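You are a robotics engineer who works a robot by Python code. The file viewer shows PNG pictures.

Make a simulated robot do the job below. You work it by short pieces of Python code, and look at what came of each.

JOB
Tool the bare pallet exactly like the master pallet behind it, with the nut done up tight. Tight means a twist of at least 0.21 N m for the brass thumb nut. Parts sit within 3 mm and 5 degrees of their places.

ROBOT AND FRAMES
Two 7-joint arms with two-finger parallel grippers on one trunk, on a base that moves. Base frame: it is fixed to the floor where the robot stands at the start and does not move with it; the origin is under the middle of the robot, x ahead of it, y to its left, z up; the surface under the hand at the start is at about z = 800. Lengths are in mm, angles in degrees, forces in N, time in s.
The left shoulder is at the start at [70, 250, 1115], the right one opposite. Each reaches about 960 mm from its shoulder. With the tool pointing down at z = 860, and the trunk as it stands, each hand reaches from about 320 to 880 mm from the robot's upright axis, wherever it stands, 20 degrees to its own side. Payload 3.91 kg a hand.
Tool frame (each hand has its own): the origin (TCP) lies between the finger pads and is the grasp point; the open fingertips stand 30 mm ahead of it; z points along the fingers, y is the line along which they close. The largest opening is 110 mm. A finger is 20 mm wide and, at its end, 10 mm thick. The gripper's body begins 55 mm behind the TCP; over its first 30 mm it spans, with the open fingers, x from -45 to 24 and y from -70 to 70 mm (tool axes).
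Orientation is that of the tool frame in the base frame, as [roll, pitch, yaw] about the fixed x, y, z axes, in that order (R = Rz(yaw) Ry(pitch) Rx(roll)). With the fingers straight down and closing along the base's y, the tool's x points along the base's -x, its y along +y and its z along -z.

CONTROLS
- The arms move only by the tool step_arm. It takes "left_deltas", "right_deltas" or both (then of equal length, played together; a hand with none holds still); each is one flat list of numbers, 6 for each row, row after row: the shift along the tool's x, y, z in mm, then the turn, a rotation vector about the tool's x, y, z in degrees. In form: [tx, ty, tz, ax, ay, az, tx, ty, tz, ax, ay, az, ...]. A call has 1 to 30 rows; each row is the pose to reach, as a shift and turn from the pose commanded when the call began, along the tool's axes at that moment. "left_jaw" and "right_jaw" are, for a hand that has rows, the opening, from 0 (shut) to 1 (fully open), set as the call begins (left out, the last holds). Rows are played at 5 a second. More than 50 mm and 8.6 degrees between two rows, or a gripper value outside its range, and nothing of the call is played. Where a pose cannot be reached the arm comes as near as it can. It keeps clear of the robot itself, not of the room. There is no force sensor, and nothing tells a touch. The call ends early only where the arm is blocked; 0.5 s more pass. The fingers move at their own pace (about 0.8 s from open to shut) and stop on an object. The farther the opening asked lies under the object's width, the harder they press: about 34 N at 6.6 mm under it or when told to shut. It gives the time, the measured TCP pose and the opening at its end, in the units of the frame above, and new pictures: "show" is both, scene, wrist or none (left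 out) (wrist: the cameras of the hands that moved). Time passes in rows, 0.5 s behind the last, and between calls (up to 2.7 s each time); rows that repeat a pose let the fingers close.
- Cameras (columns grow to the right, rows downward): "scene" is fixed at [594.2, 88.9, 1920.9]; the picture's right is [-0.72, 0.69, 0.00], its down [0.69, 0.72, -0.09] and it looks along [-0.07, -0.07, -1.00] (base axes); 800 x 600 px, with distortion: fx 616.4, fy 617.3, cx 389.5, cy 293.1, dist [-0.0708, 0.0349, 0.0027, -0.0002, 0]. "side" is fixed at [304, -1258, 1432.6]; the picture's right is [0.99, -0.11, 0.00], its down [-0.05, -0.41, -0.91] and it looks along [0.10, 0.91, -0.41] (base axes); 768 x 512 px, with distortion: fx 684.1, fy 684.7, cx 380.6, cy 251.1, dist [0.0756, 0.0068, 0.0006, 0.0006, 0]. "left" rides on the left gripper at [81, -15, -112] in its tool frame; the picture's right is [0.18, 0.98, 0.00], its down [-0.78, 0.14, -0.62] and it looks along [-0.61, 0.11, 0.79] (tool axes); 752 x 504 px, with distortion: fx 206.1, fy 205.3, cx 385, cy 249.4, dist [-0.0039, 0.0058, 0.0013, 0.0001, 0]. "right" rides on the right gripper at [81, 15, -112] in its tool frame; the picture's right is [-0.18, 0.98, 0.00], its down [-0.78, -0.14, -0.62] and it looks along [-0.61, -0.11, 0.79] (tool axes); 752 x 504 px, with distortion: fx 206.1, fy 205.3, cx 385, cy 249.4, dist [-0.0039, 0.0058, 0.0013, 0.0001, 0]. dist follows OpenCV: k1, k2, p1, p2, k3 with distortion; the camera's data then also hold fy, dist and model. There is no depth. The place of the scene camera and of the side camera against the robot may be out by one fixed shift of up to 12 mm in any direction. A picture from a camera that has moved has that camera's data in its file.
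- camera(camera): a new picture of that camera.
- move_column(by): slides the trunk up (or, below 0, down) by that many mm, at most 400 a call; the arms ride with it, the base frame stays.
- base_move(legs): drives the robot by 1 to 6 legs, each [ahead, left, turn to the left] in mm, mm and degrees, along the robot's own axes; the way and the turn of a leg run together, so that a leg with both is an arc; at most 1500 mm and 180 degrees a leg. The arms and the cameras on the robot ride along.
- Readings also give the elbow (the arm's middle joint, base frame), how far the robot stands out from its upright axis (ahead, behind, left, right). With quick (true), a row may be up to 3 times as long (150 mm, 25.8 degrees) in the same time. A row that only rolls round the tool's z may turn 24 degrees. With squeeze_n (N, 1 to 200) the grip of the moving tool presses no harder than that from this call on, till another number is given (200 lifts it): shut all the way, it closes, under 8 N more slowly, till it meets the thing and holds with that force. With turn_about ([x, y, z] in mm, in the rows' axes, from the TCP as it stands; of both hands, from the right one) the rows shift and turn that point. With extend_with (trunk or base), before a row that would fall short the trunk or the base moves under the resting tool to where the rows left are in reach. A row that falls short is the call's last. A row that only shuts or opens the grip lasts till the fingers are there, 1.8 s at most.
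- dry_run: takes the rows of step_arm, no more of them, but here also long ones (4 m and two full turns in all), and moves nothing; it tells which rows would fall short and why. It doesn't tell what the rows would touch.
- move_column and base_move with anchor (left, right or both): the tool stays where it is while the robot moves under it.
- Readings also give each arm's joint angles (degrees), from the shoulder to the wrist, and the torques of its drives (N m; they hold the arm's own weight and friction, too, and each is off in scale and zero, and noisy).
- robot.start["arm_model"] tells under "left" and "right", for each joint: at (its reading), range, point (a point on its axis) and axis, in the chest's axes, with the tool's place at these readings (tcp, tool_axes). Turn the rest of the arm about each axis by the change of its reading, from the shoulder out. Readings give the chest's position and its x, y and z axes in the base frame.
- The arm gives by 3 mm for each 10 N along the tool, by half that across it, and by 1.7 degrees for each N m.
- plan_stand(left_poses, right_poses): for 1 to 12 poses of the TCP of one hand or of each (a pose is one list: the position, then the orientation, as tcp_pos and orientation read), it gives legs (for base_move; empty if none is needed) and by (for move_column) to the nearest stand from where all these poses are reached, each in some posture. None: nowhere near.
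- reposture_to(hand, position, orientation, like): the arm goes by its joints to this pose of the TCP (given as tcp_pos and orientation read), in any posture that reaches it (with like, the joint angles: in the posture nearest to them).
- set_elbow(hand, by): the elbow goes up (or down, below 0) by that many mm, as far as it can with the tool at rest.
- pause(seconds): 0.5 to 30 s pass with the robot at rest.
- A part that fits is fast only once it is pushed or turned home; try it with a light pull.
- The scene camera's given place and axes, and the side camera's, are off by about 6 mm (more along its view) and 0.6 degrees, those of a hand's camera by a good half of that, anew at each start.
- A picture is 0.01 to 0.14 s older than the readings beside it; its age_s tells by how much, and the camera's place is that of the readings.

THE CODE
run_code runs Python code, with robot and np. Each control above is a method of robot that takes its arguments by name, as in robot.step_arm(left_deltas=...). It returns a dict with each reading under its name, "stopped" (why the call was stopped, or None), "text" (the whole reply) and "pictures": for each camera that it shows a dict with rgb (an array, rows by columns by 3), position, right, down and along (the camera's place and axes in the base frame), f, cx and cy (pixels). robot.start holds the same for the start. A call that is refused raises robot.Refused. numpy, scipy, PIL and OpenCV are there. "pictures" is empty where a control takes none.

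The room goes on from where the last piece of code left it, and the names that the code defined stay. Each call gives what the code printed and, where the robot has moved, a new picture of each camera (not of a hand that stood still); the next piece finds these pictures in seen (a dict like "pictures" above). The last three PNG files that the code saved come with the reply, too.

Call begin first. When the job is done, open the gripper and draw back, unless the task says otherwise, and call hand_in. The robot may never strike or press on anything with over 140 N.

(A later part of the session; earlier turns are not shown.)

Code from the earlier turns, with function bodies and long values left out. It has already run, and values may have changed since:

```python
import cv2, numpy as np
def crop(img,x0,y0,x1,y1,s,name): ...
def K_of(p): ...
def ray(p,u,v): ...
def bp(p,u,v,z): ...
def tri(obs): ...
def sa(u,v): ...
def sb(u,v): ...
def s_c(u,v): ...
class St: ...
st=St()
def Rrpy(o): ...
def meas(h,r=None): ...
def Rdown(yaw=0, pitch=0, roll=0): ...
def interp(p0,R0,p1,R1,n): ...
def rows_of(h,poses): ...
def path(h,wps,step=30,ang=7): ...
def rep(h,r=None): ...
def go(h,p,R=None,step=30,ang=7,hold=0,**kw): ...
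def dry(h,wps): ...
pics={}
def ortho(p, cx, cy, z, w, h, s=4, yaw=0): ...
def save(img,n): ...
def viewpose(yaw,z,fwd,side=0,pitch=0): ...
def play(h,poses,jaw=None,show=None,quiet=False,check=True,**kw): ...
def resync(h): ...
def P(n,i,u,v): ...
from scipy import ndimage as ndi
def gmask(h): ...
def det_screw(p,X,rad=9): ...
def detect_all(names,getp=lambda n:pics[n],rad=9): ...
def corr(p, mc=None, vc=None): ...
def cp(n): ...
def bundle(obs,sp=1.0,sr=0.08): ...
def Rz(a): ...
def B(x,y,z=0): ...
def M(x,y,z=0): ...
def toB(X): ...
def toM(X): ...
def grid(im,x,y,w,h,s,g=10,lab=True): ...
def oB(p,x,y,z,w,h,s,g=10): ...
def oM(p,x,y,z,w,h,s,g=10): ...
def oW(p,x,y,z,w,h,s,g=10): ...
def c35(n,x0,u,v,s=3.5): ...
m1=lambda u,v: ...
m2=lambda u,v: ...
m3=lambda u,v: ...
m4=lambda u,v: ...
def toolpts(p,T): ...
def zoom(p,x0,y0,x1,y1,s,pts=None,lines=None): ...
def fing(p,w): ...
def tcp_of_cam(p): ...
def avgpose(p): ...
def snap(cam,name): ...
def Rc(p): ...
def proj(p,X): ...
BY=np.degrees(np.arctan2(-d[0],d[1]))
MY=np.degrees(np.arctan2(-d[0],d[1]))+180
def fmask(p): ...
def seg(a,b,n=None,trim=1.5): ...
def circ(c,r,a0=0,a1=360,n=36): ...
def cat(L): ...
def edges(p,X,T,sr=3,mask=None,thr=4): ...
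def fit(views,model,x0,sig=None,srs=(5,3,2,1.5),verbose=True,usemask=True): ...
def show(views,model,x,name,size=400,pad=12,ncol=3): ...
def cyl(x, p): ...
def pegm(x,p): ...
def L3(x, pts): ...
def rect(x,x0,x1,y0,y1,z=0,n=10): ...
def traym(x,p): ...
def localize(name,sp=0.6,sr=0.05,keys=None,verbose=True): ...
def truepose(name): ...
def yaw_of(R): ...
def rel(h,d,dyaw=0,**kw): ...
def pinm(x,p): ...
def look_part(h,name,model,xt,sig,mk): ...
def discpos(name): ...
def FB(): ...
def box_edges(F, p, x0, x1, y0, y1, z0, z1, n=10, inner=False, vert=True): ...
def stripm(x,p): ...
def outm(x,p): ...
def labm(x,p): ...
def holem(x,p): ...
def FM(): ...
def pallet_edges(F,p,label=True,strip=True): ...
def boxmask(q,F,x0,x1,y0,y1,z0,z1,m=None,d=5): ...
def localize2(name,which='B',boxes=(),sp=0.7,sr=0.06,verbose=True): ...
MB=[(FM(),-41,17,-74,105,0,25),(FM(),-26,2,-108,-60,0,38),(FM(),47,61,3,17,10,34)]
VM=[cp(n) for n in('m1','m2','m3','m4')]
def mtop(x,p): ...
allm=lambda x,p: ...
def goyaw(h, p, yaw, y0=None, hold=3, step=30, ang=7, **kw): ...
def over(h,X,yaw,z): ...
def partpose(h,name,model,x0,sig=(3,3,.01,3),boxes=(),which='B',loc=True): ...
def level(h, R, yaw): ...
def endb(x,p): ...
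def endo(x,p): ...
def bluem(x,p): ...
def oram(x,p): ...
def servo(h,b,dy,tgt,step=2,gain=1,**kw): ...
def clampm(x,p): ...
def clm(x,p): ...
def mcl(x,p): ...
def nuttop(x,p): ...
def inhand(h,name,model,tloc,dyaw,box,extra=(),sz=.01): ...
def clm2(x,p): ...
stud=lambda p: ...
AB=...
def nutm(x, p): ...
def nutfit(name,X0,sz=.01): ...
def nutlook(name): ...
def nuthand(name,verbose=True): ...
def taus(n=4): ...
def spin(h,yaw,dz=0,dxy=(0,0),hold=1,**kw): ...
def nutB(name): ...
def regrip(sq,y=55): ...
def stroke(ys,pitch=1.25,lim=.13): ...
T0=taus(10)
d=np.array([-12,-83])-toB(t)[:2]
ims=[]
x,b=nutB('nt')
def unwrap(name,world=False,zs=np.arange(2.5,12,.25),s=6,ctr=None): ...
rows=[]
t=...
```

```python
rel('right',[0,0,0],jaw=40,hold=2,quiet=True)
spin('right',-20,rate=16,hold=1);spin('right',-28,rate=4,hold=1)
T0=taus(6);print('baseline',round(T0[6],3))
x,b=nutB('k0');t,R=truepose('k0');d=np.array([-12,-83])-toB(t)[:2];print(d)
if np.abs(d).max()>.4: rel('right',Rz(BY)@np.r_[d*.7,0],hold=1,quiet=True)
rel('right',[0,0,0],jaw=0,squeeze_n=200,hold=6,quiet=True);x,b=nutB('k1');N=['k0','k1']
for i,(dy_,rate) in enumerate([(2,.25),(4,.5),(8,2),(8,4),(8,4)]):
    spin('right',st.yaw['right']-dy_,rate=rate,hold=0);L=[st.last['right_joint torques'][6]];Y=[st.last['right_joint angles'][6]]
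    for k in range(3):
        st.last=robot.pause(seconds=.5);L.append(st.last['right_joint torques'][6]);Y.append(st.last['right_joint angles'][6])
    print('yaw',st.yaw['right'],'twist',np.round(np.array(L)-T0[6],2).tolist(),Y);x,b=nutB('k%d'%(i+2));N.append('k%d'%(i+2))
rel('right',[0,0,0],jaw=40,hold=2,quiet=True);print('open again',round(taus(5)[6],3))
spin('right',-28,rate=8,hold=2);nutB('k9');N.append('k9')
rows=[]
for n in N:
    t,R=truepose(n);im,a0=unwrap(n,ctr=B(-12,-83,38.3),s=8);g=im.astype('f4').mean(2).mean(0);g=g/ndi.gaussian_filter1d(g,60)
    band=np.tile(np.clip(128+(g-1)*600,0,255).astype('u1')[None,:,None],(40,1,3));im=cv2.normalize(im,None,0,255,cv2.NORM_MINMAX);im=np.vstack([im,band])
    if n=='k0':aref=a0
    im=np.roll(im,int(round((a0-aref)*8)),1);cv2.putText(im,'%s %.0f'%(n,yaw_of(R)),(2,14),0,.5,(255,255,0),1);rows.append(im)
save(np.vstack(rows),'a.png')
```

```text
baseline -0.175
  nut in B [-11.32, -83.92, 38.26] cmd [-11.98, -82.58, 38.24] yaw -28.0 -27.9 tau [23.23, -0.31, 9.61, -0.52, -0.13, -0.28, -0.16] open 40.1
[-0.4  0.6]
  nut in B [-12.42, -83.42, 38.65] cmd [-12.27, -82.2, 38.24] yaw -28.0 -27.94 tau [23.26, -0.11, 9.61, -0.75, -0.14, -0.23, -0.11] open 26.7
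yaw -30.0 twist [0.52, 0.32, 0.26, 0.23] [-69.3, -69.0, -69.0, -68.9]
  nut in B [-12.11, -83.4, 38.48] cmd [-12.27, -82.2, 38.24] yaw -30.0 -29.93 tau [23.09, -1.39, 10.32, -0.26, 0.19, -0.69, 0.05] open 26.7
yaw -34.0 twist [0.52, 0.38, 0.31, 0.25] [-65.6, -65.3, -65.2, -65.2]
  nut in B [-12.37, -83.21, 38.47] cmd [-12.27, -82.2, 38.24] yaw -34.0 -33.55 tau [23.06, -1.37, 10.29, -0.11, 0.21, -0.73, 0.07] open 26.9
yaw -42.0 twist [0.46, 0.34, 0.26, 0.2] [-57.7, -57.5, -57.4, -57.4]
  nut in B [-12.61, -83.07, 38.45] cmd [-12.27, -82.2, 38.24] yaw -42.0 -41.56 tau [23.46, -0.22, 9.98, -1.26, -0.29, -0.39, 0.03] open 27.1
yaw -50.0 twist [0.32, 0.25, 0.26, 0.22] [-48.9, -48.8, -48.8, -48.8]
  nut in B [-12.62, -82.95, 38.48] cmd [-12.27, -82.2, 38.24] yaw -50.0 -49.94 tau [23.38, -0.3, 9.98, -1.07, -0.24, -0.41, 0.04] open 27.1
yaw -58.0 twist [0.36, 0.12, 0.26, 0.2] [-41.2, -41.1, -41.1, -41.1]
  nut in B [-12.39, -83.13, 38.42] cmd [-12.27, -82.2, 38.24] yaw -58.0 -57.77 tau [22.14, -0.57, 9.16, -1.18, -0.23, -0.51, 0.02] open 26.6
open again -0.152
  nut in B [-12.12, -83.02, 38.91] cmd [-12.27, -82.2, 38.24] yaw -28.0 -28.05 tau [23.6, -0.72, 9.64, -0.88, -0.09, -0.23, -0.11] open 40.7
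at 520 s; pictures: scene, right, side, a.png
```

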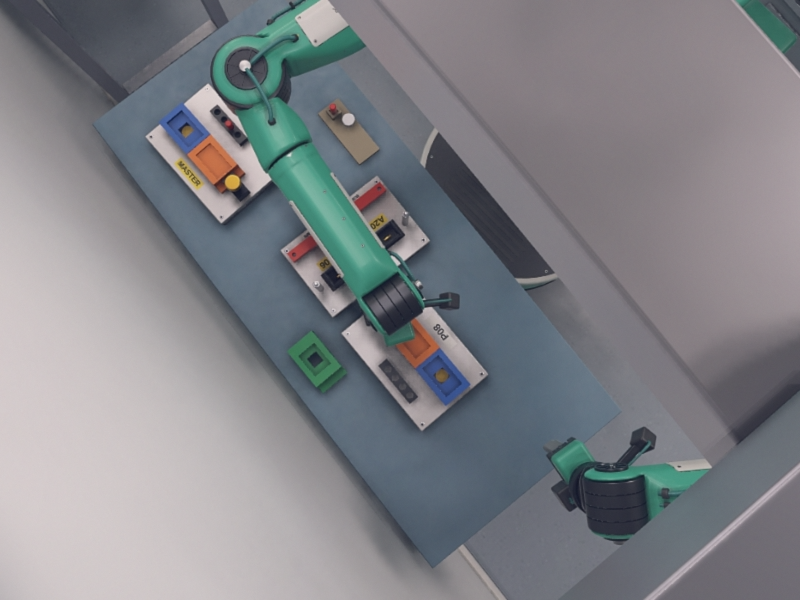

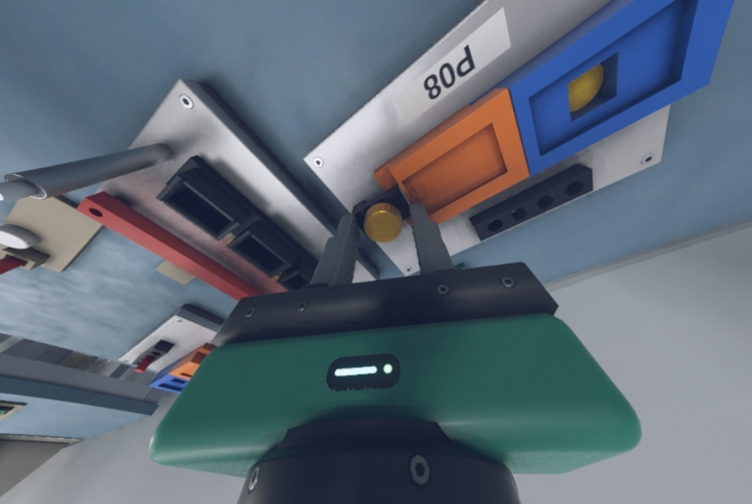

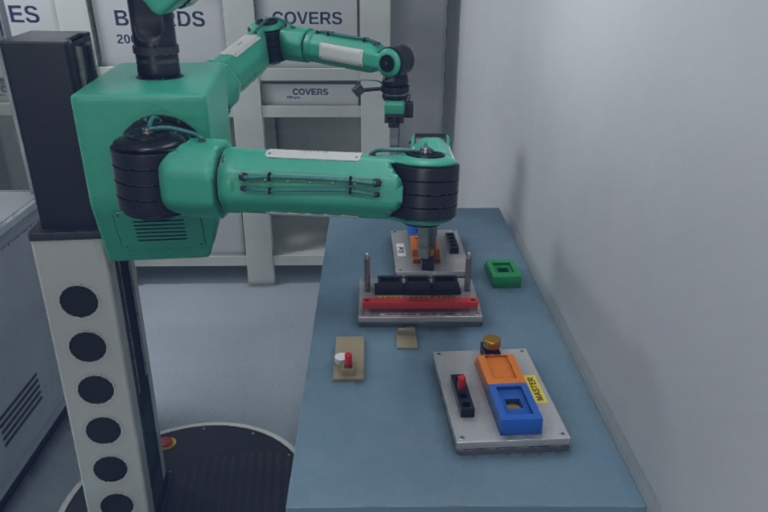

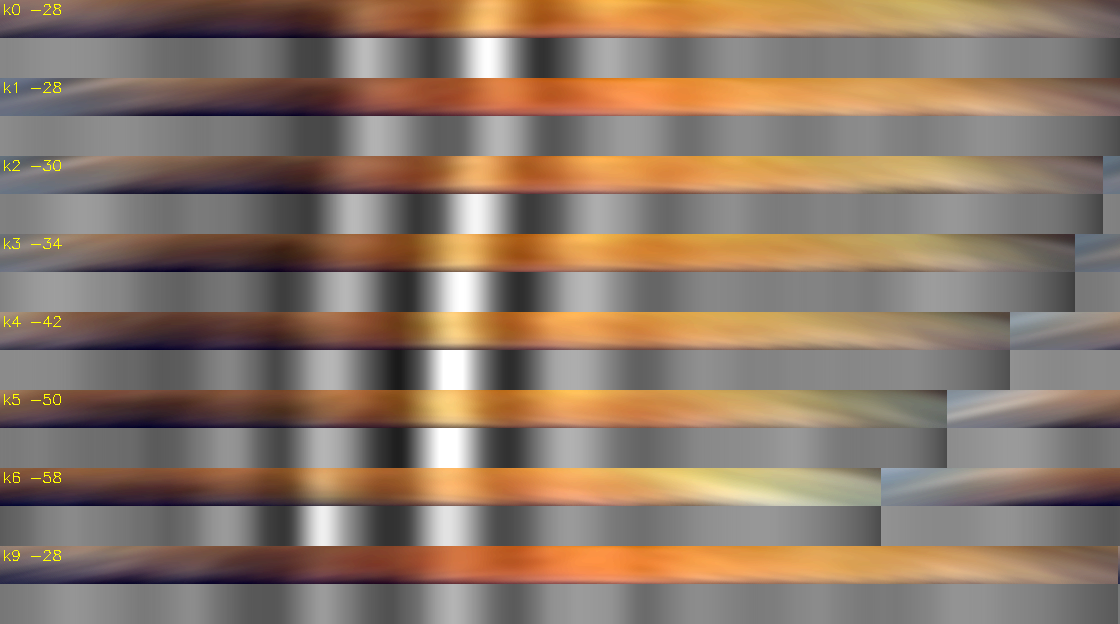

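```python
rel('right',[0,0,25],step=8,quiet=True)
rel('right',[0,0,70],step=20,quiet=True)
AB2=AB+[([*B(-12,-83,38.5),0],-15,15,-15,15,-20,1)]
goyaw('right',(400,-290,960),-28,quiet=True,jaw=30)
for n,a,yw in[('g1',(375,-315,895),0),('g2',(352,-345,895),-90),('g3',(354,-317,880),-90)]:
    goyaw('right',a,yw,quiet=True);snap('right',n);localize2(n,'M',MB)
V=[cp(n) for n in('tray1','tray2','tray4','g1','g2','g3','d1','d2','n2')]
def pegm2(x,p):
    # top centre, radius, lean in x and y (mm over 18 mm)
    X,T=cyl(np.r_[x[:4],17],p);k=np.r_[0:24];L=[(X[k],T[k])];d=p['position'][:2]-x[:2];a=np.degrees(np.arctan2(d[1],d[0]));b=np.degrees(np.arccos(min(.99,x[3]/np.linalg.norm(d))))
    for sg in(-1,1):
        e=x[:3]+x[3]*np.array([np.cos(np.radians(a+sg*b)),np.sin(np.radians(a+sg*b)),0]);L.append(seg(e,e+[x[4],x[5],-18],8,1.5))
    return cat(L)
xp=fit(V,pegm2,[352.3,-317.4,837.5,5.9,0,0],[3,3,3,1,2,2],srs=(2,1.5));show(V,pegm2,xp,'a.png',300,12,5)
VMp=[cp(n) for n in('m1','m3','m4','n4','n6')];x=fit(VMp,pegm2,[*M(54,10,34),5.9,0,0],[3,3,3,1,2,2],srs=(2,1.5));print('master peg',toM(x[:3]))
```

```text
numpy/_core/fromnumeric.py:3860: RuntimeWarning: Mean of empty slice.
  return _methods._mean(a, axis=axis, dtype=dtype,
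numpy/_core/_methods.py:144: RuntimeWarning: invalid value encountered in scalar divide
  ret = ret.dtype.type(ret / rcount)
loc g1 ['F1', 'F2'] 0 [-0.21, -0.69, 0.14, 0.02, -0.0, 0.01] sd [0.28, 0.27, 0.39] med nan
loc g2 ['M4'] 23 [-0.33, -0.14, -0.31, 0.02, 0.01, -0.03] sd [0.28, 0.2, 0.36] med 0.07
loc g3 ['M4'] 18 [-0.27, -0.14, -0.74, 0.02, 0.01, -0.02] sd [0.32, 0.25, 0.39] med 0.05
fit [352.32, -317.36, 838.49, 5.8, -0.01, -0.6] n 359 med px 0.18
fit [514.96, -423.42, 854.49, 5.96, -0.38, 0.25] n 199 med px 0.27
master peg [53.9  9.8 32.4]
at 532 s; pictures: scene, right, side, a.png
```

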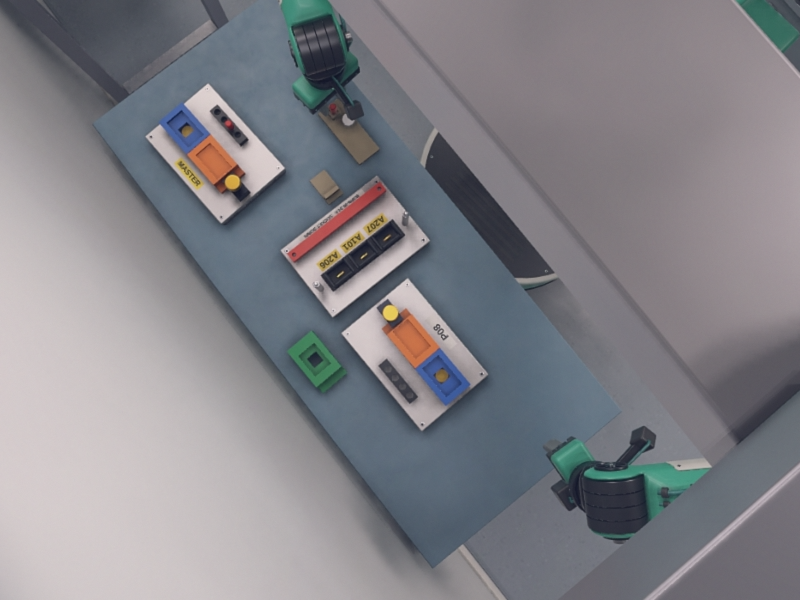

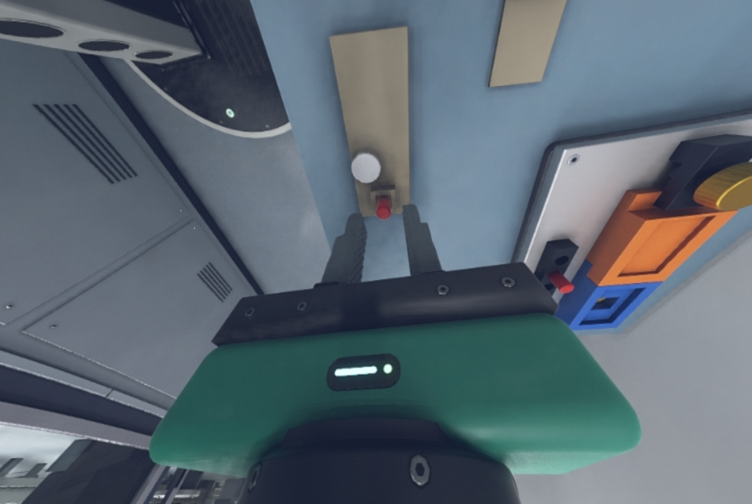

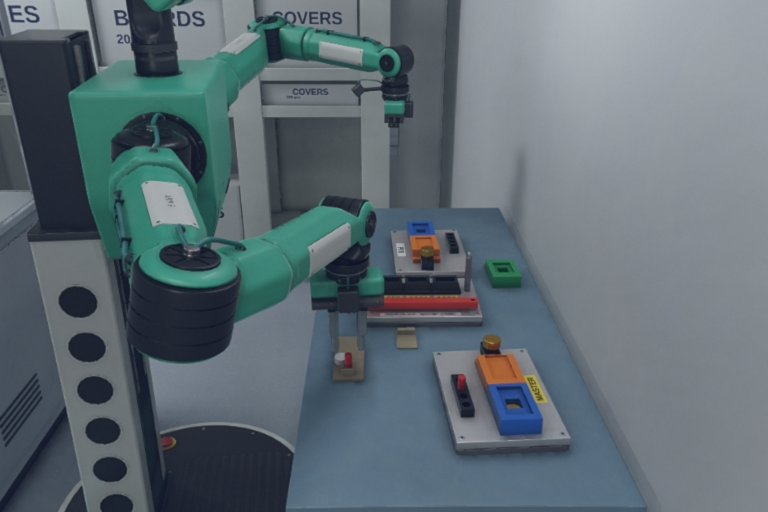

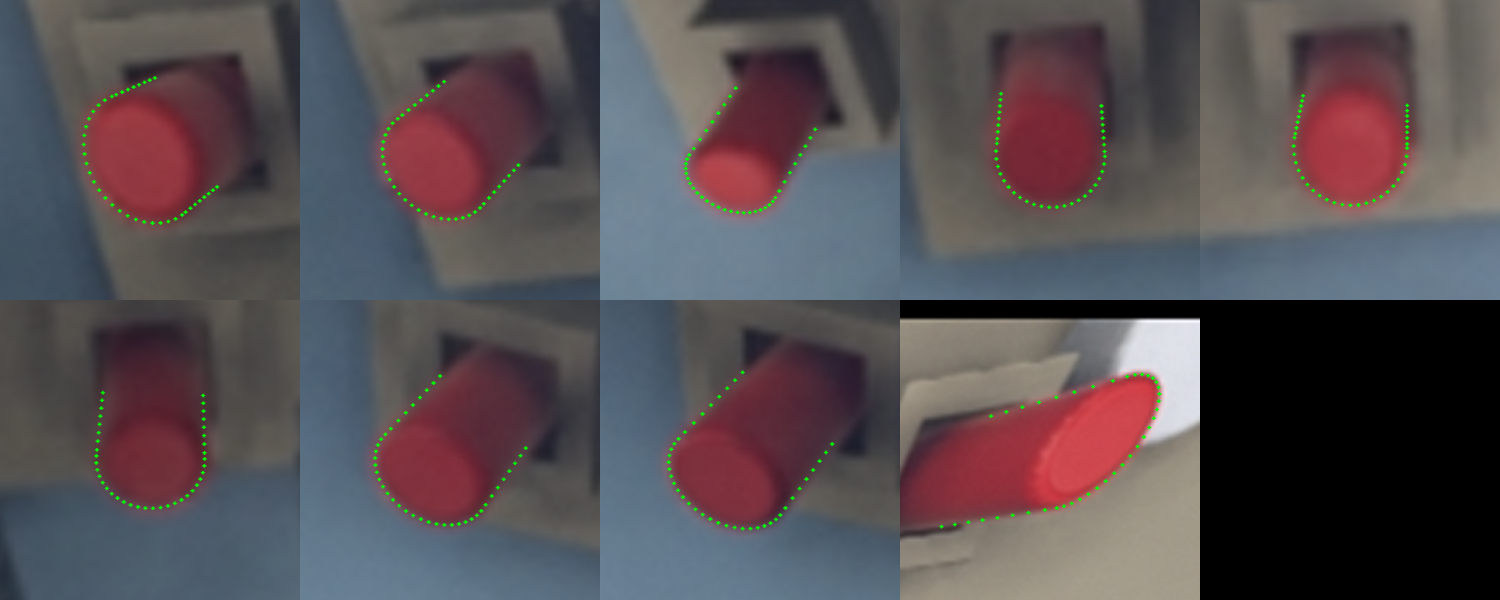

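```python
PT=np.array([352.32,-317.5,838.5])
def pegfit(name,X0,sz=.01,lean=.01):
    return fit([cp(name)],pegm2,np.r_[X0,5.85,0,0],[2,2,sz,.01,lean,lean],srs=(2.5,1.5),verbose=False)
def peglook(name):
    snap('right',name);localize2(name,'M',MB);t,R=truepose(name);x=pegfit(name,PT);print('  tcp',t,'peg',np.round(x[:3],2).tolist(),'in tool',np.round(R.T@(x[:3]-t),2).tolist(),'tilt',np.round(np.degrees(R[:2,2]),2).tolist());return x,t,R
goyaw('right',(354,-317,880),-30,quiet=True,jaw=30);x,t,R=peglook('g4')
rel('right',x[:3]+[0,0,17]-t,step=6,hold=2);x,t,R=peglook('g5')
rel('right',(x[:3]+[0,0,17]-t)*.7,step=6,hold=1);x,t,R=peglook('g6')
show([cp('g6')],pegm2,x,'a.png',600,30)
```

```text
loc g4 ['F1'] 0 [-0.69, 0.18, -0.22, -0.0, 0.01, 0.01] sd [0.39, 0.38, 0.59] med nan
  tcp [ 352.7 -317.5  881.2] peg [352.07, -317.44, 838.5] in tool [0.48, -0.14, 42.71] tilt [-0.25, -0.09]
right t 536.1 pos [ 351.9 -317.1  853.7] ori [-179.8, -0.2, 149.8] err [-1.4 -0.2 -0.6] [-0.07, 0.27, -0.2] open 30.1 
   q [76.2, 77.5, -94.4, 140.0, -105.6, 81.1, -85.9] tau [9.84, 2.01, 6.93, 2.93, 0.03, -0.19, -0.1]  
loc g5 ['F1'] 0 [-0.19, -0.25, -0.32, -0.01, 0.0, 0.0] sd [0.4, 0.4, 0.54] med nan
  tcp [ 351.7 -317.9  854.4] peg [351.79, -317.6, 838.5] in tool [0.03, 0.35, 15.92] tilt [-0.27, -0.08]
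right t 536.6 pos [ 352.1 -317.   854. ] ori [-179.8, -0.2, 149.8] err [-1.3 -0.3 -1.1] [-0.07, 0.27, -0.2] open 30.1 
   q [76.2, 77.4, -94.3, 140.0, -105.6, 81.2, -85.9] tau [9.67, 2.15, 6.5, 2.52, -0.11, -0.25, -0.17]  
loc g6 ['F1'] 0 [-0.22, -0.16, -0.28, -0.01, 0.0, 0.0] sd [0.39, 0.39, 0.53] med nan
  tcp [ 351.8 -317.7  854.8] peg [351.88, -317.62, 838.5] in tool [-0.05, 0.15, 16.26] tilt [-0.27, -0.08]
at 537 s; pictures: scene, right, side, a.png
```

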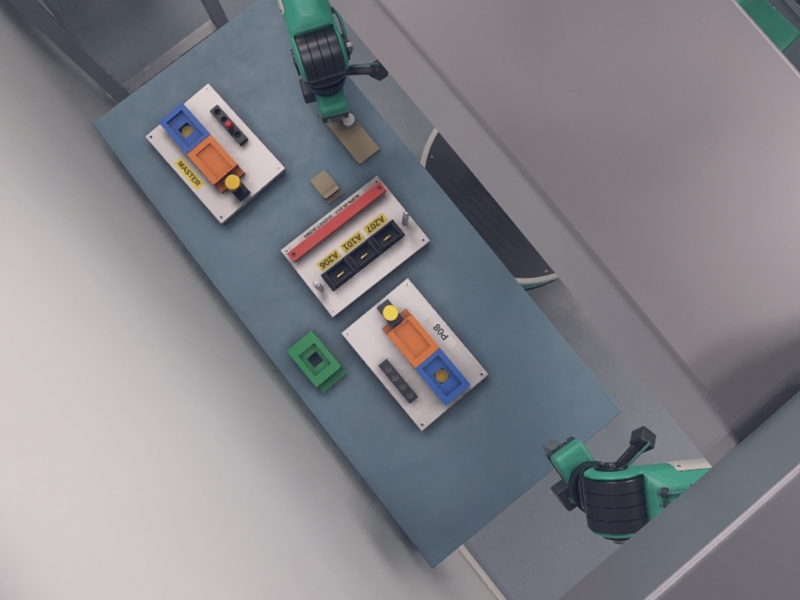

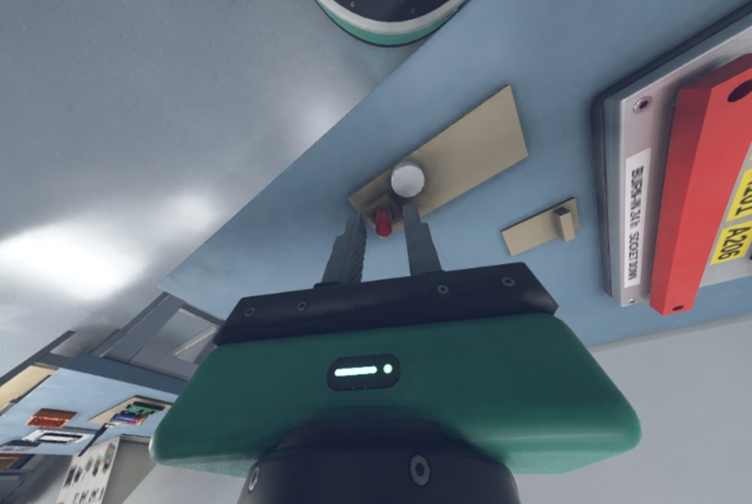

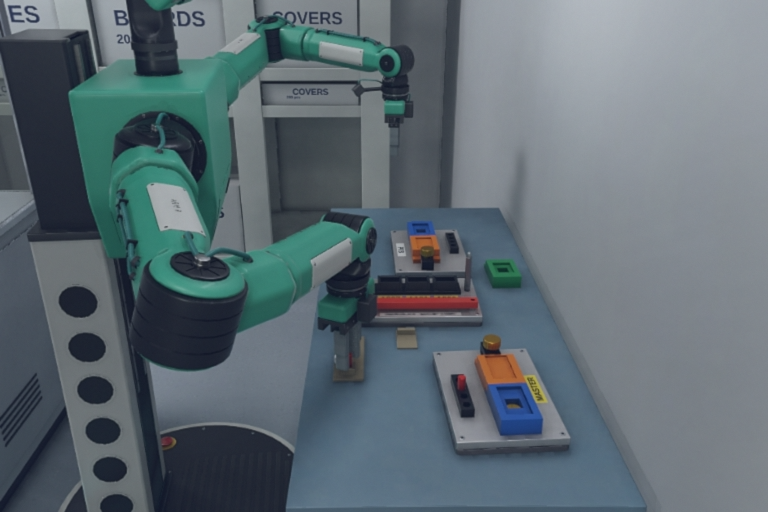

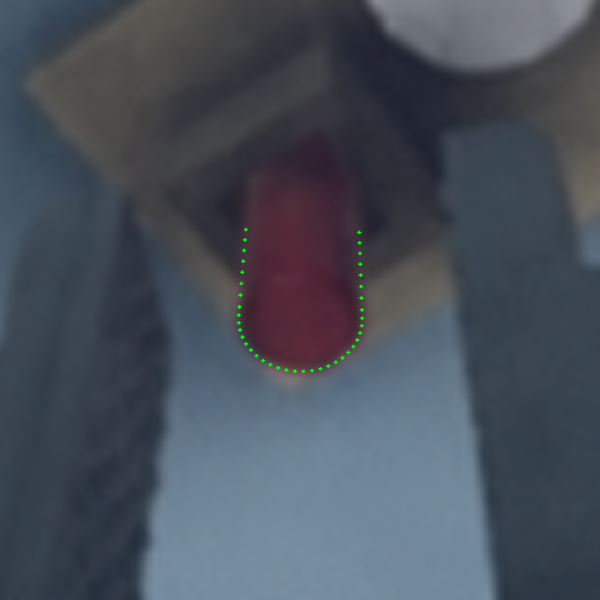

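```python
rel('right',[0,0,0],jaw=0,squeeze_n=20,hold=6)
x,t,R=peglook('g7');ptl=R.T@(x[:3]-t);a=show([cp('g7')],pegm2,x,None,600,30)
assert 9<st.last['right_opening']<14
rel('right',[0,0,24],step=4,quiet=True)
go('right',(385,-300,975),None,step=25,quiet=True)
T=B(54,9.9,0)
goyaw('right',(T[0],T[1],975),BY,quiet=True,step=25)
go('right',(T[0],T[1],895),None,step=15,hold=3)
def pegfull(x,p):
    # x: top centre, radius, lean x, lean y (over the length), length
    X,T=cyl(np.r_[x[:4],17],p);L=[(X[:24],T[:24])];d=p['position'][:2]-x[:2];a=np.degrees(np.arctan2(d[1],d[0]));b=np.degrees(np.arccos(min(.99,x[3]/np.linalg.norm(d))));v=np.array([x[4],x[5],-x[6]])
    for sg in(-1,1):
        e=x[:3]+x[3]*np.array([np.cos(np.radians(a+sg*b)),np.sin(np.radians(a+sg*b)),0]);L.append(seg(e,e+v,12,1.5))
    L.append(circ(x[:3]+v,x[3],a-b,a+b,14));return cat(L)
def pegB(name):
    snap('right',name);t,R=pics[name]['tcp'];x0=np.r_[t+R@ptl,0]
    localize2(name,'B',AB2+[(x0,-8,8,-8,8,-34,1)]);t,R=truepose(name);X=t+R@ptl
    print('  peg top in B',np.round(toB(X),2).tolist(),'bottom',np.round(toB(X+R[:,2]*33.5),2).tolist(),'cmd',np.round(toB(st.cmd['right'][0]),2).tolist(),'tau',st.last['right_joint torques']);return X,toB(X+R[:,2]*33.5),R
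X,b,R=pegB('q1')
x=fit([cp('q1')],pegfull,np.r_[X,5.85,R[:2,2]*33,32.5],[1,1,.01,.3,.01,1,2],srs=(2,1.5),usemask=False);print(toB(x[:3]))
save(np.hstack([a,show([cp('q1')],pegfull,x,None,600,25)]),'a.png')
```

```text
right t 539.0 pos [ 352.6 -317.8  855.1] ori [-179.8, 0.1, 149.8] err [-0.8 -1.1  0. ] [-0.22, 0.01, -0.2] open 11.2 
   q [76.2, 77.5, -94.1, 140.2, -105.8, 81.2, -85.7] tau [8.96, 2.62, 6.25, 2.74, 0.05, -0.2, -0.15]  
loc g7 ['F1'] 0 [-0.47, 0.54, 0.05, 0.0, 0.0, 0.01] sd [0.41, 0.41, 0.55] med nan
  tcp [ 352.1 -317.1  855.6] peg [352.33, -316.84, 838.5] in tool [-0.08, 0.41, 17.11] tilt [-0.04, -0.21]
right t 549.3 pos [616.3 120.1 895.5] ori [-179.6, 0.2, 175.4] err [-1.4 -2.3  0.5] [-0.41, -0.17, -0.24] open 11.2 
   q [87.5, -1.3, -93.4, 68.9, -91.6, 86.0, -105.2] tau [24.65, -0.67, 9.12, -0.87, -0.13, -0.21, -0.17]  
loc q1 ['B1', 'B3', 'B4', 'F3'] 110 [0.85, 0.35, -0.49, 0.06, 0.04, 0.19] sd [0.1, 0.09, 0.09] med 0.12
  peg top in B [53.88, 8.61, 55.38] bottom [54.02, 8.44, 21.89] cmd [54.0, 9.9, 72.9] tau [24.65, -0.67, 9.12, -0.87, -0.13, -0.21, -0.17]
fit [617.79, 120.06, 877.48, 5.29, 0.12, -0.47, 34.59] n 62 med px 0.26
[54.3  7.6 55.4]
at 549 s; pictures: scene, right, side, a.png
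```

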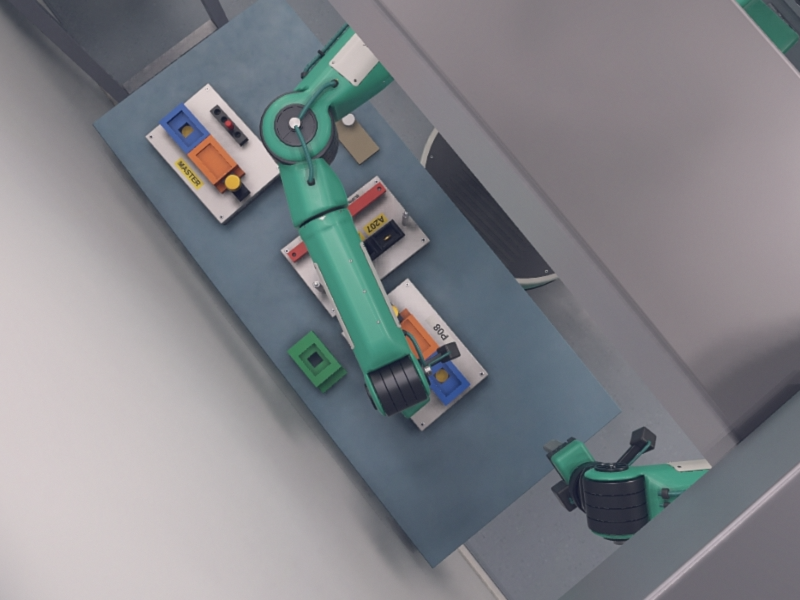

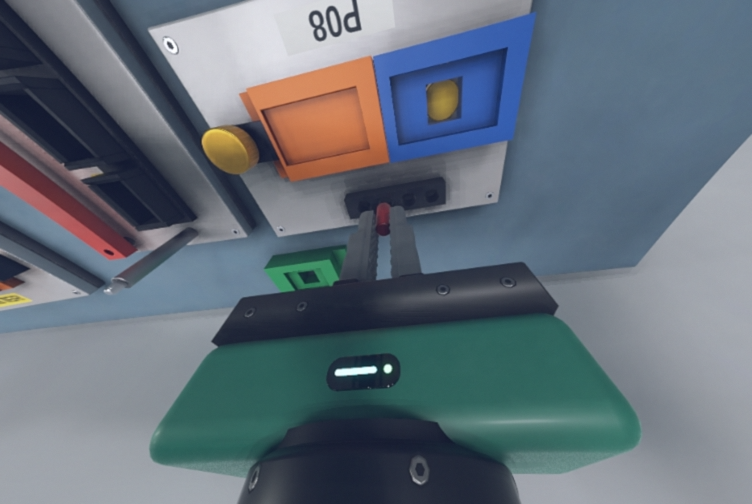

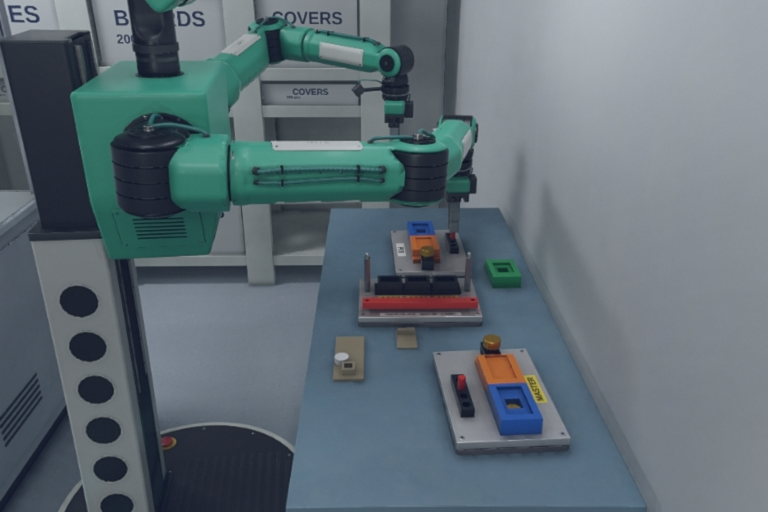

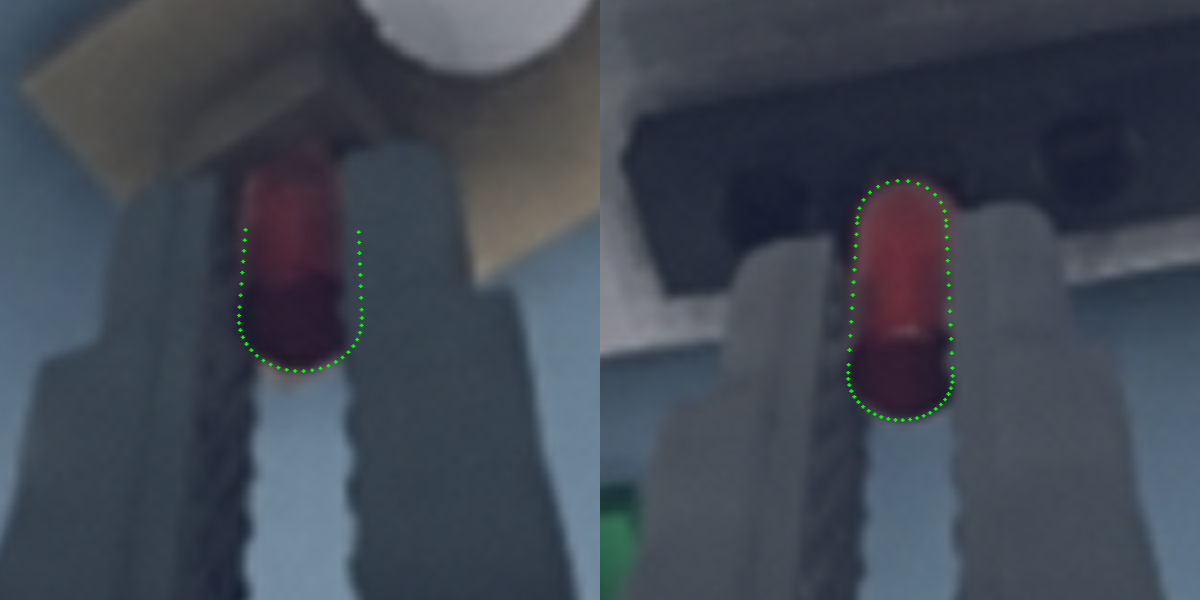

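```python
ptl=np.array([-.05,-.1,16.8])
X,b,R=pegB('q1')
servo('right',b,0,[54,9.9,18.5],gain=.85,quiet=True);X,b,R=pegB('q2')
servo('right',b,0,[54,9.9,15.2],gain=.6,quiet=True);X,b,R=pegB('q3')
def both(x,p):
    t,R=truepose(p['nm']);X=t+R@ptl;return cat([circ(X+R[:,2]*33.5,5.85,n=24),circ(X,5.85,n=24)]+[circ(B(54,y,13.3),6.35,n=24) for y in(-10.1,9.9,29.9)])
def gam(n):
    p=cp(n);p['nm']=n;p['rgb']=(255*np.clip(p['rgb']/160.,0,1)**.7).astype('u1');return p
show([gam('q2'),gam('q3')],both,None,'a.png',640,6)
```

```text
loc q1 ['B1', 'B3', 'B4', 'F3'] 109 [0.92, 0.34, -0.55, 0.05, 0.03, 0.21] sd [0.1, 0.09, 0.08] med 0.08
  peg top in B [53.92, 8.1, 55.63] bottom [54.06, 7.93, 22.13] cmd [54.0, 9.9, 72.9] tau [24.65, -0.67, 9.12, -0.87, -0.13, -0.21, -0.17]
loc q2 ['B1', 'B3', 'B4', 'F3'] 108 [-0.33, 0.53, -0.44, 0.09, 0.01, 0.23] sd [0.09, 0.09, 0.08] med 0.09
  peg top in B [54.72, 10.36, 52.54] bottom [54.82, 10.19, 19.04] cmd [53.95, 11.58, 69.27] tau [24.67, -0.91, 8.67, -0.87, -0.16, -0.26, -0.19]
loc q3 ['B1', 'B3', 'B4', 'F3'] 108 [1.11, -0.44, -0.84, 0.02, 0.03, 0.19] sd [0.09, 0.08, 0.08] med 0.09
  peg top in B [53.67, 10.18, 48.64] bottom [53.82, 10.01, 15.14] cmd [53.46, 11.4, 65.42] tau [24.53, -0.88, 8.82, -0.9, -0.08, -0.27, -0.21]
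at 551 s; pictures: scene, right, side, a.png
```

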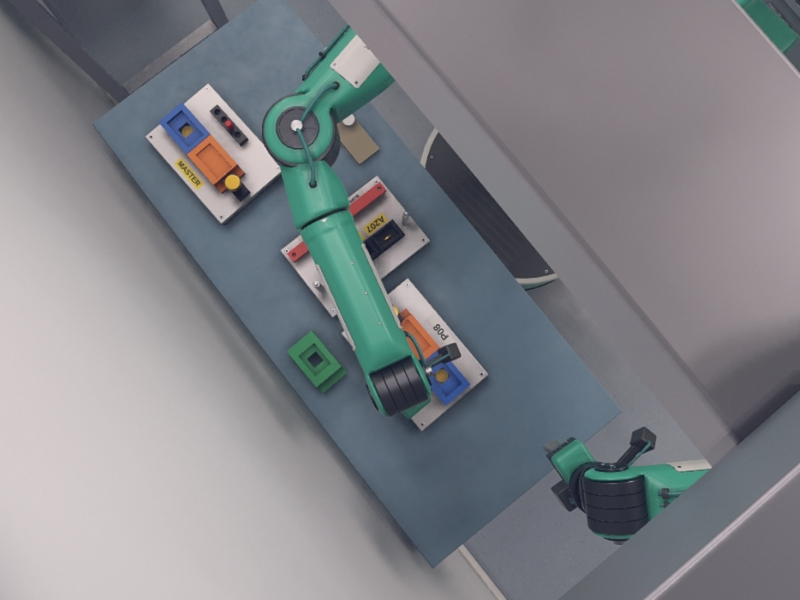

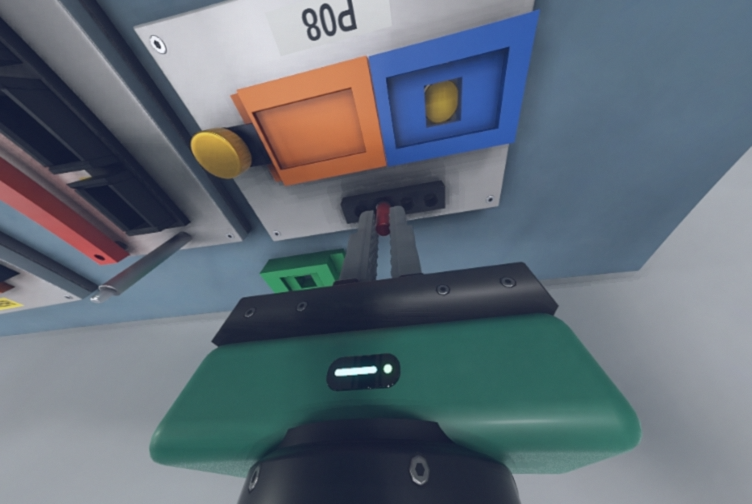

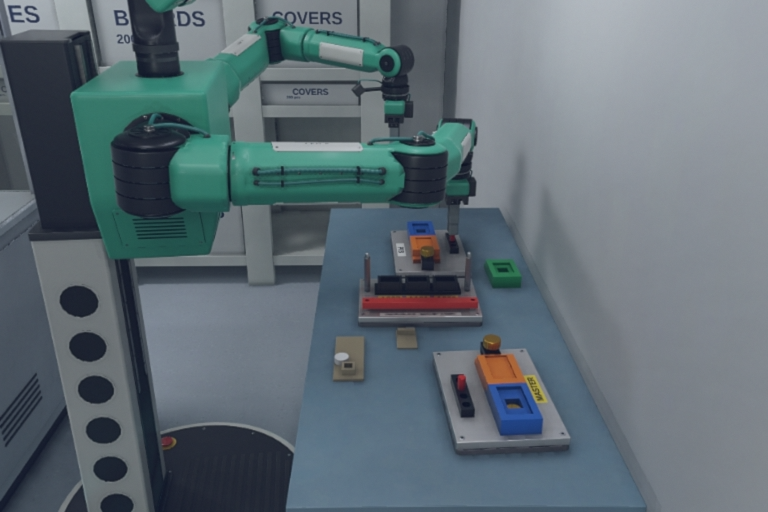

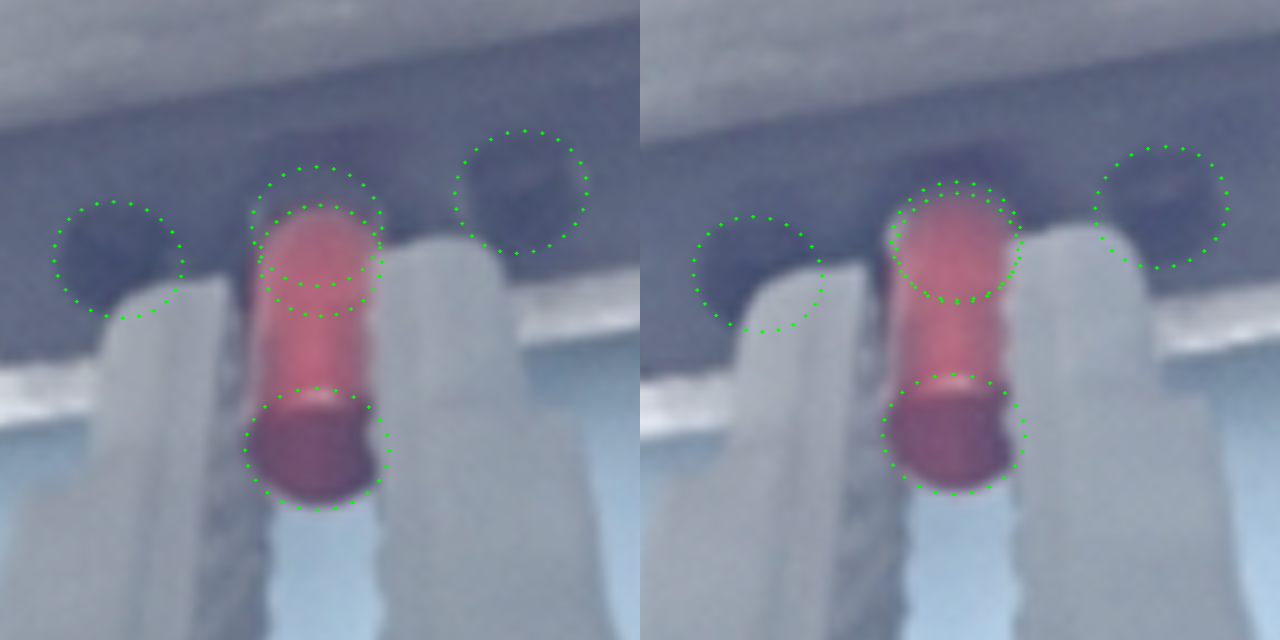

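```python
zc0=st.cmd['right'][0][2];zb0=b[2]
for dz in(-3,-2.5,-4,-4,-3):
    rel('right',[0,0,dz],step=1,hold=1,quiet=True);X,b,R=pegB('q4')
    lag=(zc0-st.cmd['right'][0][2])-(zb0-b[2]);print('lag',round(lag,2))
    if lag>1.5:break
show([gam('q4')],both,None,'a.png',640,10)
```

```text
loc q4 ['B1', 'B3', 'B4', 'F3'] 105 [0.39, -0.08, -0.34, 0.03, 0.03, 0.2] sd [0.09, 0.07, 0.08] med 0.09
  peg top in B [53.35, 10.75, 46.24] bottom [53.46, 10.57, 12.74] cmd [53.46, 11.4, 62.42] tau [24.58, -0.9, 8.83, -0.88, -0.07, -0.27, -0.21]
lag 0.59
loc q4 ['B1', 'B3', 'B4', 'F3'] 104 [1.1, 0.23, -0.4, 0.09, 0.01, 0.19] sd [0.08, 0.08, 0.08] med 0.1
  peg top in B [53.55, 10.06, 43.7] bottom [53.72, 9.89, 10.2] cmd [53.46, 11.4, 59.92] tau [24.57, -0.99, 8.87, -0.52, 0.0, -0.25, -0.19]
lag 0.56
loc q4 ['B1', 'B3', 'B4', 'F3'] 100 [0.13, 0.69, -0.09, 0.07, -0.0, 0.2] sd [0.08, 0.08, 0.07] med 0.09
  peg top in B [53.62, 9.78, 39.5] bottom [53.73, 9.61, 6.0] cmd [53.46, 11.4, 55.92] tau [24.77, -0.67, 8.77, 0.17, -0.03, -0.25, -0.12]
lag 0.36
loc q4 ['B1', 'B3', 'B4', 'F3'] 102 [0.66, 0.39, -0.5, 0.04, -0.01, 0.11] sd [0.07, 0.07, 0.07] med 0.08
  peg top in B [53.99, 10.34, 35.4] bottom [54.08, 10.12, 1.9] cmd [53.46, 11.4, 51.92] tau [24.41, -1.65, 9.04, -0.68, 0.05, -0.53, -0.2]
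lag 0.26
loc q4 ['B1', 'B3', 'B4', 'F3'] 98 [0.72, -0.03, -0.05, 0.04, 0.03, 0.16] sd [0.07, 0.06, 0.07] med 0.09
  peg top in B [53.99, 10.34, 32.79] bottom [54.11, 10.1, -0.71] cmd [53.46, 11.4, 48.92] tau [24.28, -1.11, 8.98, -0.54, -0.07, -0.63, -0.2]
lag 0.65
at 557 s; pictures: scene, right, side, a.png
```

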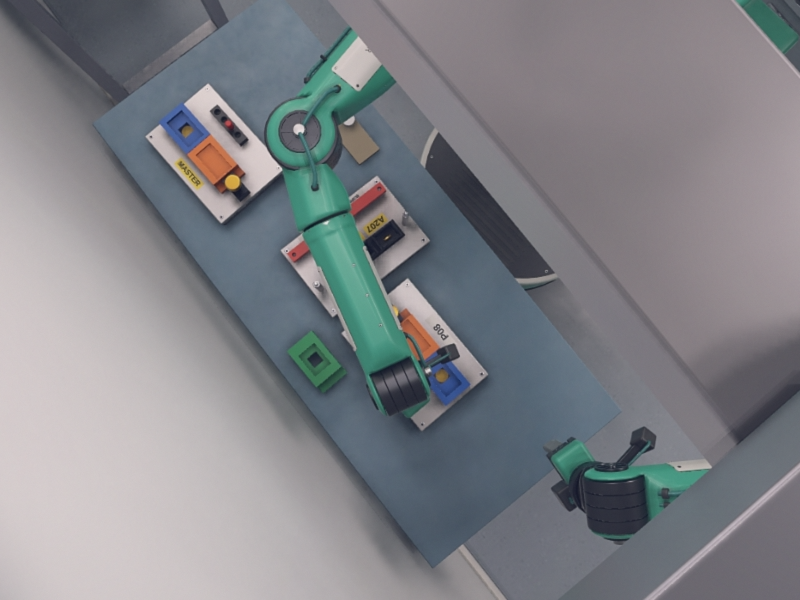

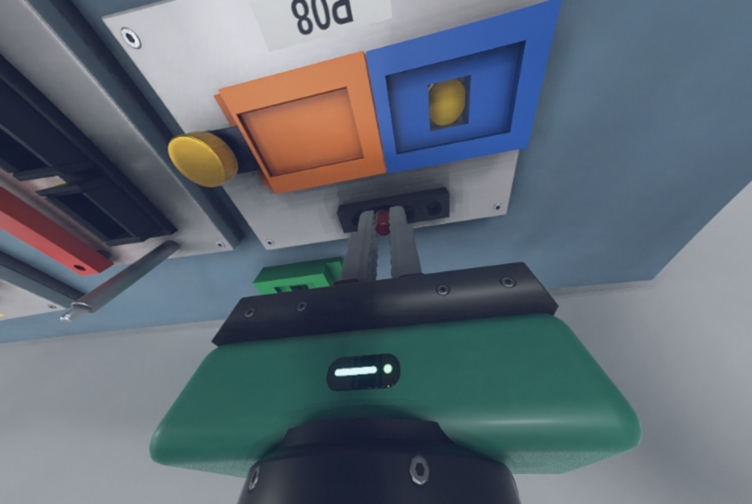

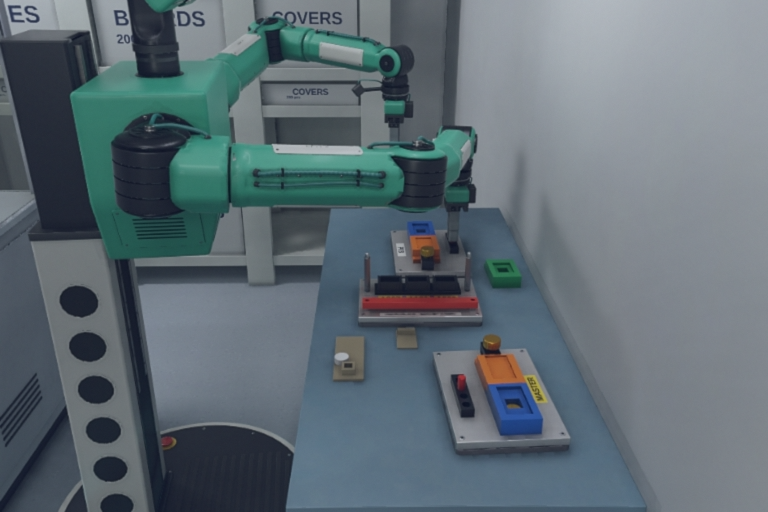

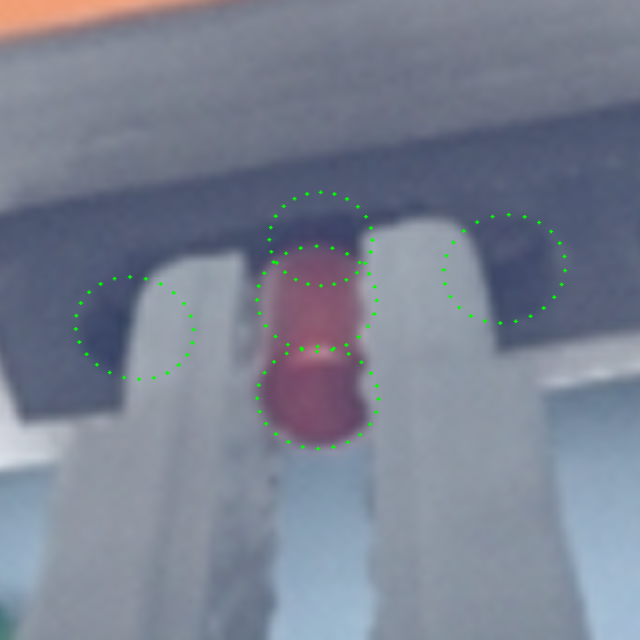

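```python
rel('right',[0,0,-1.8],step=1,hold=1,quiet=True);X,b,R=pegB('q5')
rel('right',[0,0,1.2],hold=0,quiet=True)
rel('right',[0,0,0],jaw=28,hold=3,quiet=True)
rel('right',[0,0,45],step=8,hold=1,quiet=True)
AB3=AB2+[([*B(54,10,33),0],-7,7,-7,7,-20,1)]
FN=[]
for n,pl,yw in[('f1',(10,10,88),BY),('f2',(60,-70,88),BY),('f3',(0,-20,90),BY-90),('f4',(-30,-5,85),BY-180),('f5',(-70,-70,85),BY-180),('f6',(-90,45,80),BY-180)]:
    goyaw('right',B(*pl),yw,quiet=True,jaw=110 if n=='f2' else None);snap('right',n);localize2(n,'B',AB3);FN.append(n)
V=[cp(n) for n in FN]
x=fit(V,bluem,[*B(-12,60,25),BY],[2]*4,srs=(2,1.5),verbose=False);print('blue',toB(x[:3]),round(x[3]-BY,2))
x=fit(VM,bluem,[*M(-12,60,25),MY],[2]*4,srs=(2,1.5),verbose=False);print('  master',toM(x[:3]),round(x[3]-MY,2))
x=fit(V,oram,[*B(-12,-24,25),BY],[2]*4,srs=(2,1.5),verbose=False);print('orange',toB(x[:3]),round(x[3]-BY,2))
x=fit(VM,oram,[*M(-12,-24,25),MY],[2]*4,srs=(2,1.5),verbose=False);print('  master',toM(x[:3]),round(x[3]-MY,2))
x=fit(V,nuttop,[*B(-12,-83,38.5),13.8],[2]*4,srs=(2,1.5),verbose=False);print('nut',toB(x[:3]),'master [-12.1 -83. 38.9]')
x=fit(V,pegm2,[*B(54,10,32.5),5.9,0,0],[3,3,3,1,2,2],srs=(2,1.5),verbose=False);print('peg',toB(x[:3]),'lean',x[4:],'master [53.9 9.8 32.4]')
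def clb(x,p):
    L=rect(x,-12.9,12.9,-23.7,21.55,0,14);return cat([L[0],(L[1][0][:4],L[1][1][:4]),(L[3][0][-4:],L[3][1][-4:]),(L[1][0][-3:],L[1][1][-3:]),(L[3][0][:3],L[3][1][:3])])
x=fit(V,clb,[*B(-12,-83,19.3),BY],[2]*4,srs=(1.5,1.2),verbose=False);print('clamp',toB(x[:3]),round(x[3]-BY,2),'master [-11.8 -83.2 19.3]')
save(np.vstack([oM(cp('m1'),5,0,25,240,150,5,0),oB(cp('f4'),5,0,25,240,150,5,0)]),'a.png')
```

```text
loc q5 ['B1', 'B3', 'B4', 'F3'] 98 [0.77, -0.04, -0.1, 0.05, 0.03, 0.14] sd [0.07, 0.06, 0.07] med 0.09
  peg top in B [54.01, 10.37, 32.45] bottom [54.19, 10.14, -1.05] cmd [53.46, 11.4, 47.12] tau [22.28, -2.42, 7.66, 0.05, 0.23, -0.7, -0.18]
loc f1 ['B1', 'B2', 'B3', 'B4'] 116 [0.47, 0.0, -0.91, 0.03, 0.01, 0.06] sd [0.09, 0.11, 0.08] med 0.12
loc f2 ['B3', 'B4', 'F3'] 93 [0.7, 0.16, -0.17, 0.01, 0.01, 0.05] sd [0.13, 0.11, 0.14] med 0.1
loc f3 ['B1', 'B2', 'B3'] 126 [0.84, -0.78, 0.31, 0.02, -0.02, 0.09] sd [0.11, 0.09, 0.09] med 0.09
loc f4 ['B3', 'B4'] 109 [0.16, 0.56, 0.01, 0.02, -0.03, 0.11] sd [0.09, 0.12, 0.09] med 0.11
loc f5 ['B1', 'B2', 'B4', 'F2'] 116 [-0.25, -0.04, -0.66, 0.01, -0.07, 0.2] sd [0.13, 0.09, 0.13] med 0.11
loc f6 ['B1', 'B2', 'F2'] 70 [0.35, -0.48, -0.39, 0.02, -0.03, 0.12] sd [0.12, 0.12, 0.16] med 0.1
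blue [-11.7  59.7  25.4] 0.12
  master [-12.2  60.1  25.1] -0.0
orange [-12.  -24.3  24.9] 0.31
  master [-12.1 -24.   25. ] -0.02
nut [-12.4 -83.2  38.9] master [-12.1 -83. 38.9]
peg [53.9 10.4 32.1] lean [-0.1 -0.4] master [53.9 9.8 32.4]
clamp [-12.  -83.2  19. ] -1.88 master [-11.8 -83.2 19.3]
at 573 s; pictures: scene, right, side, a.png
```

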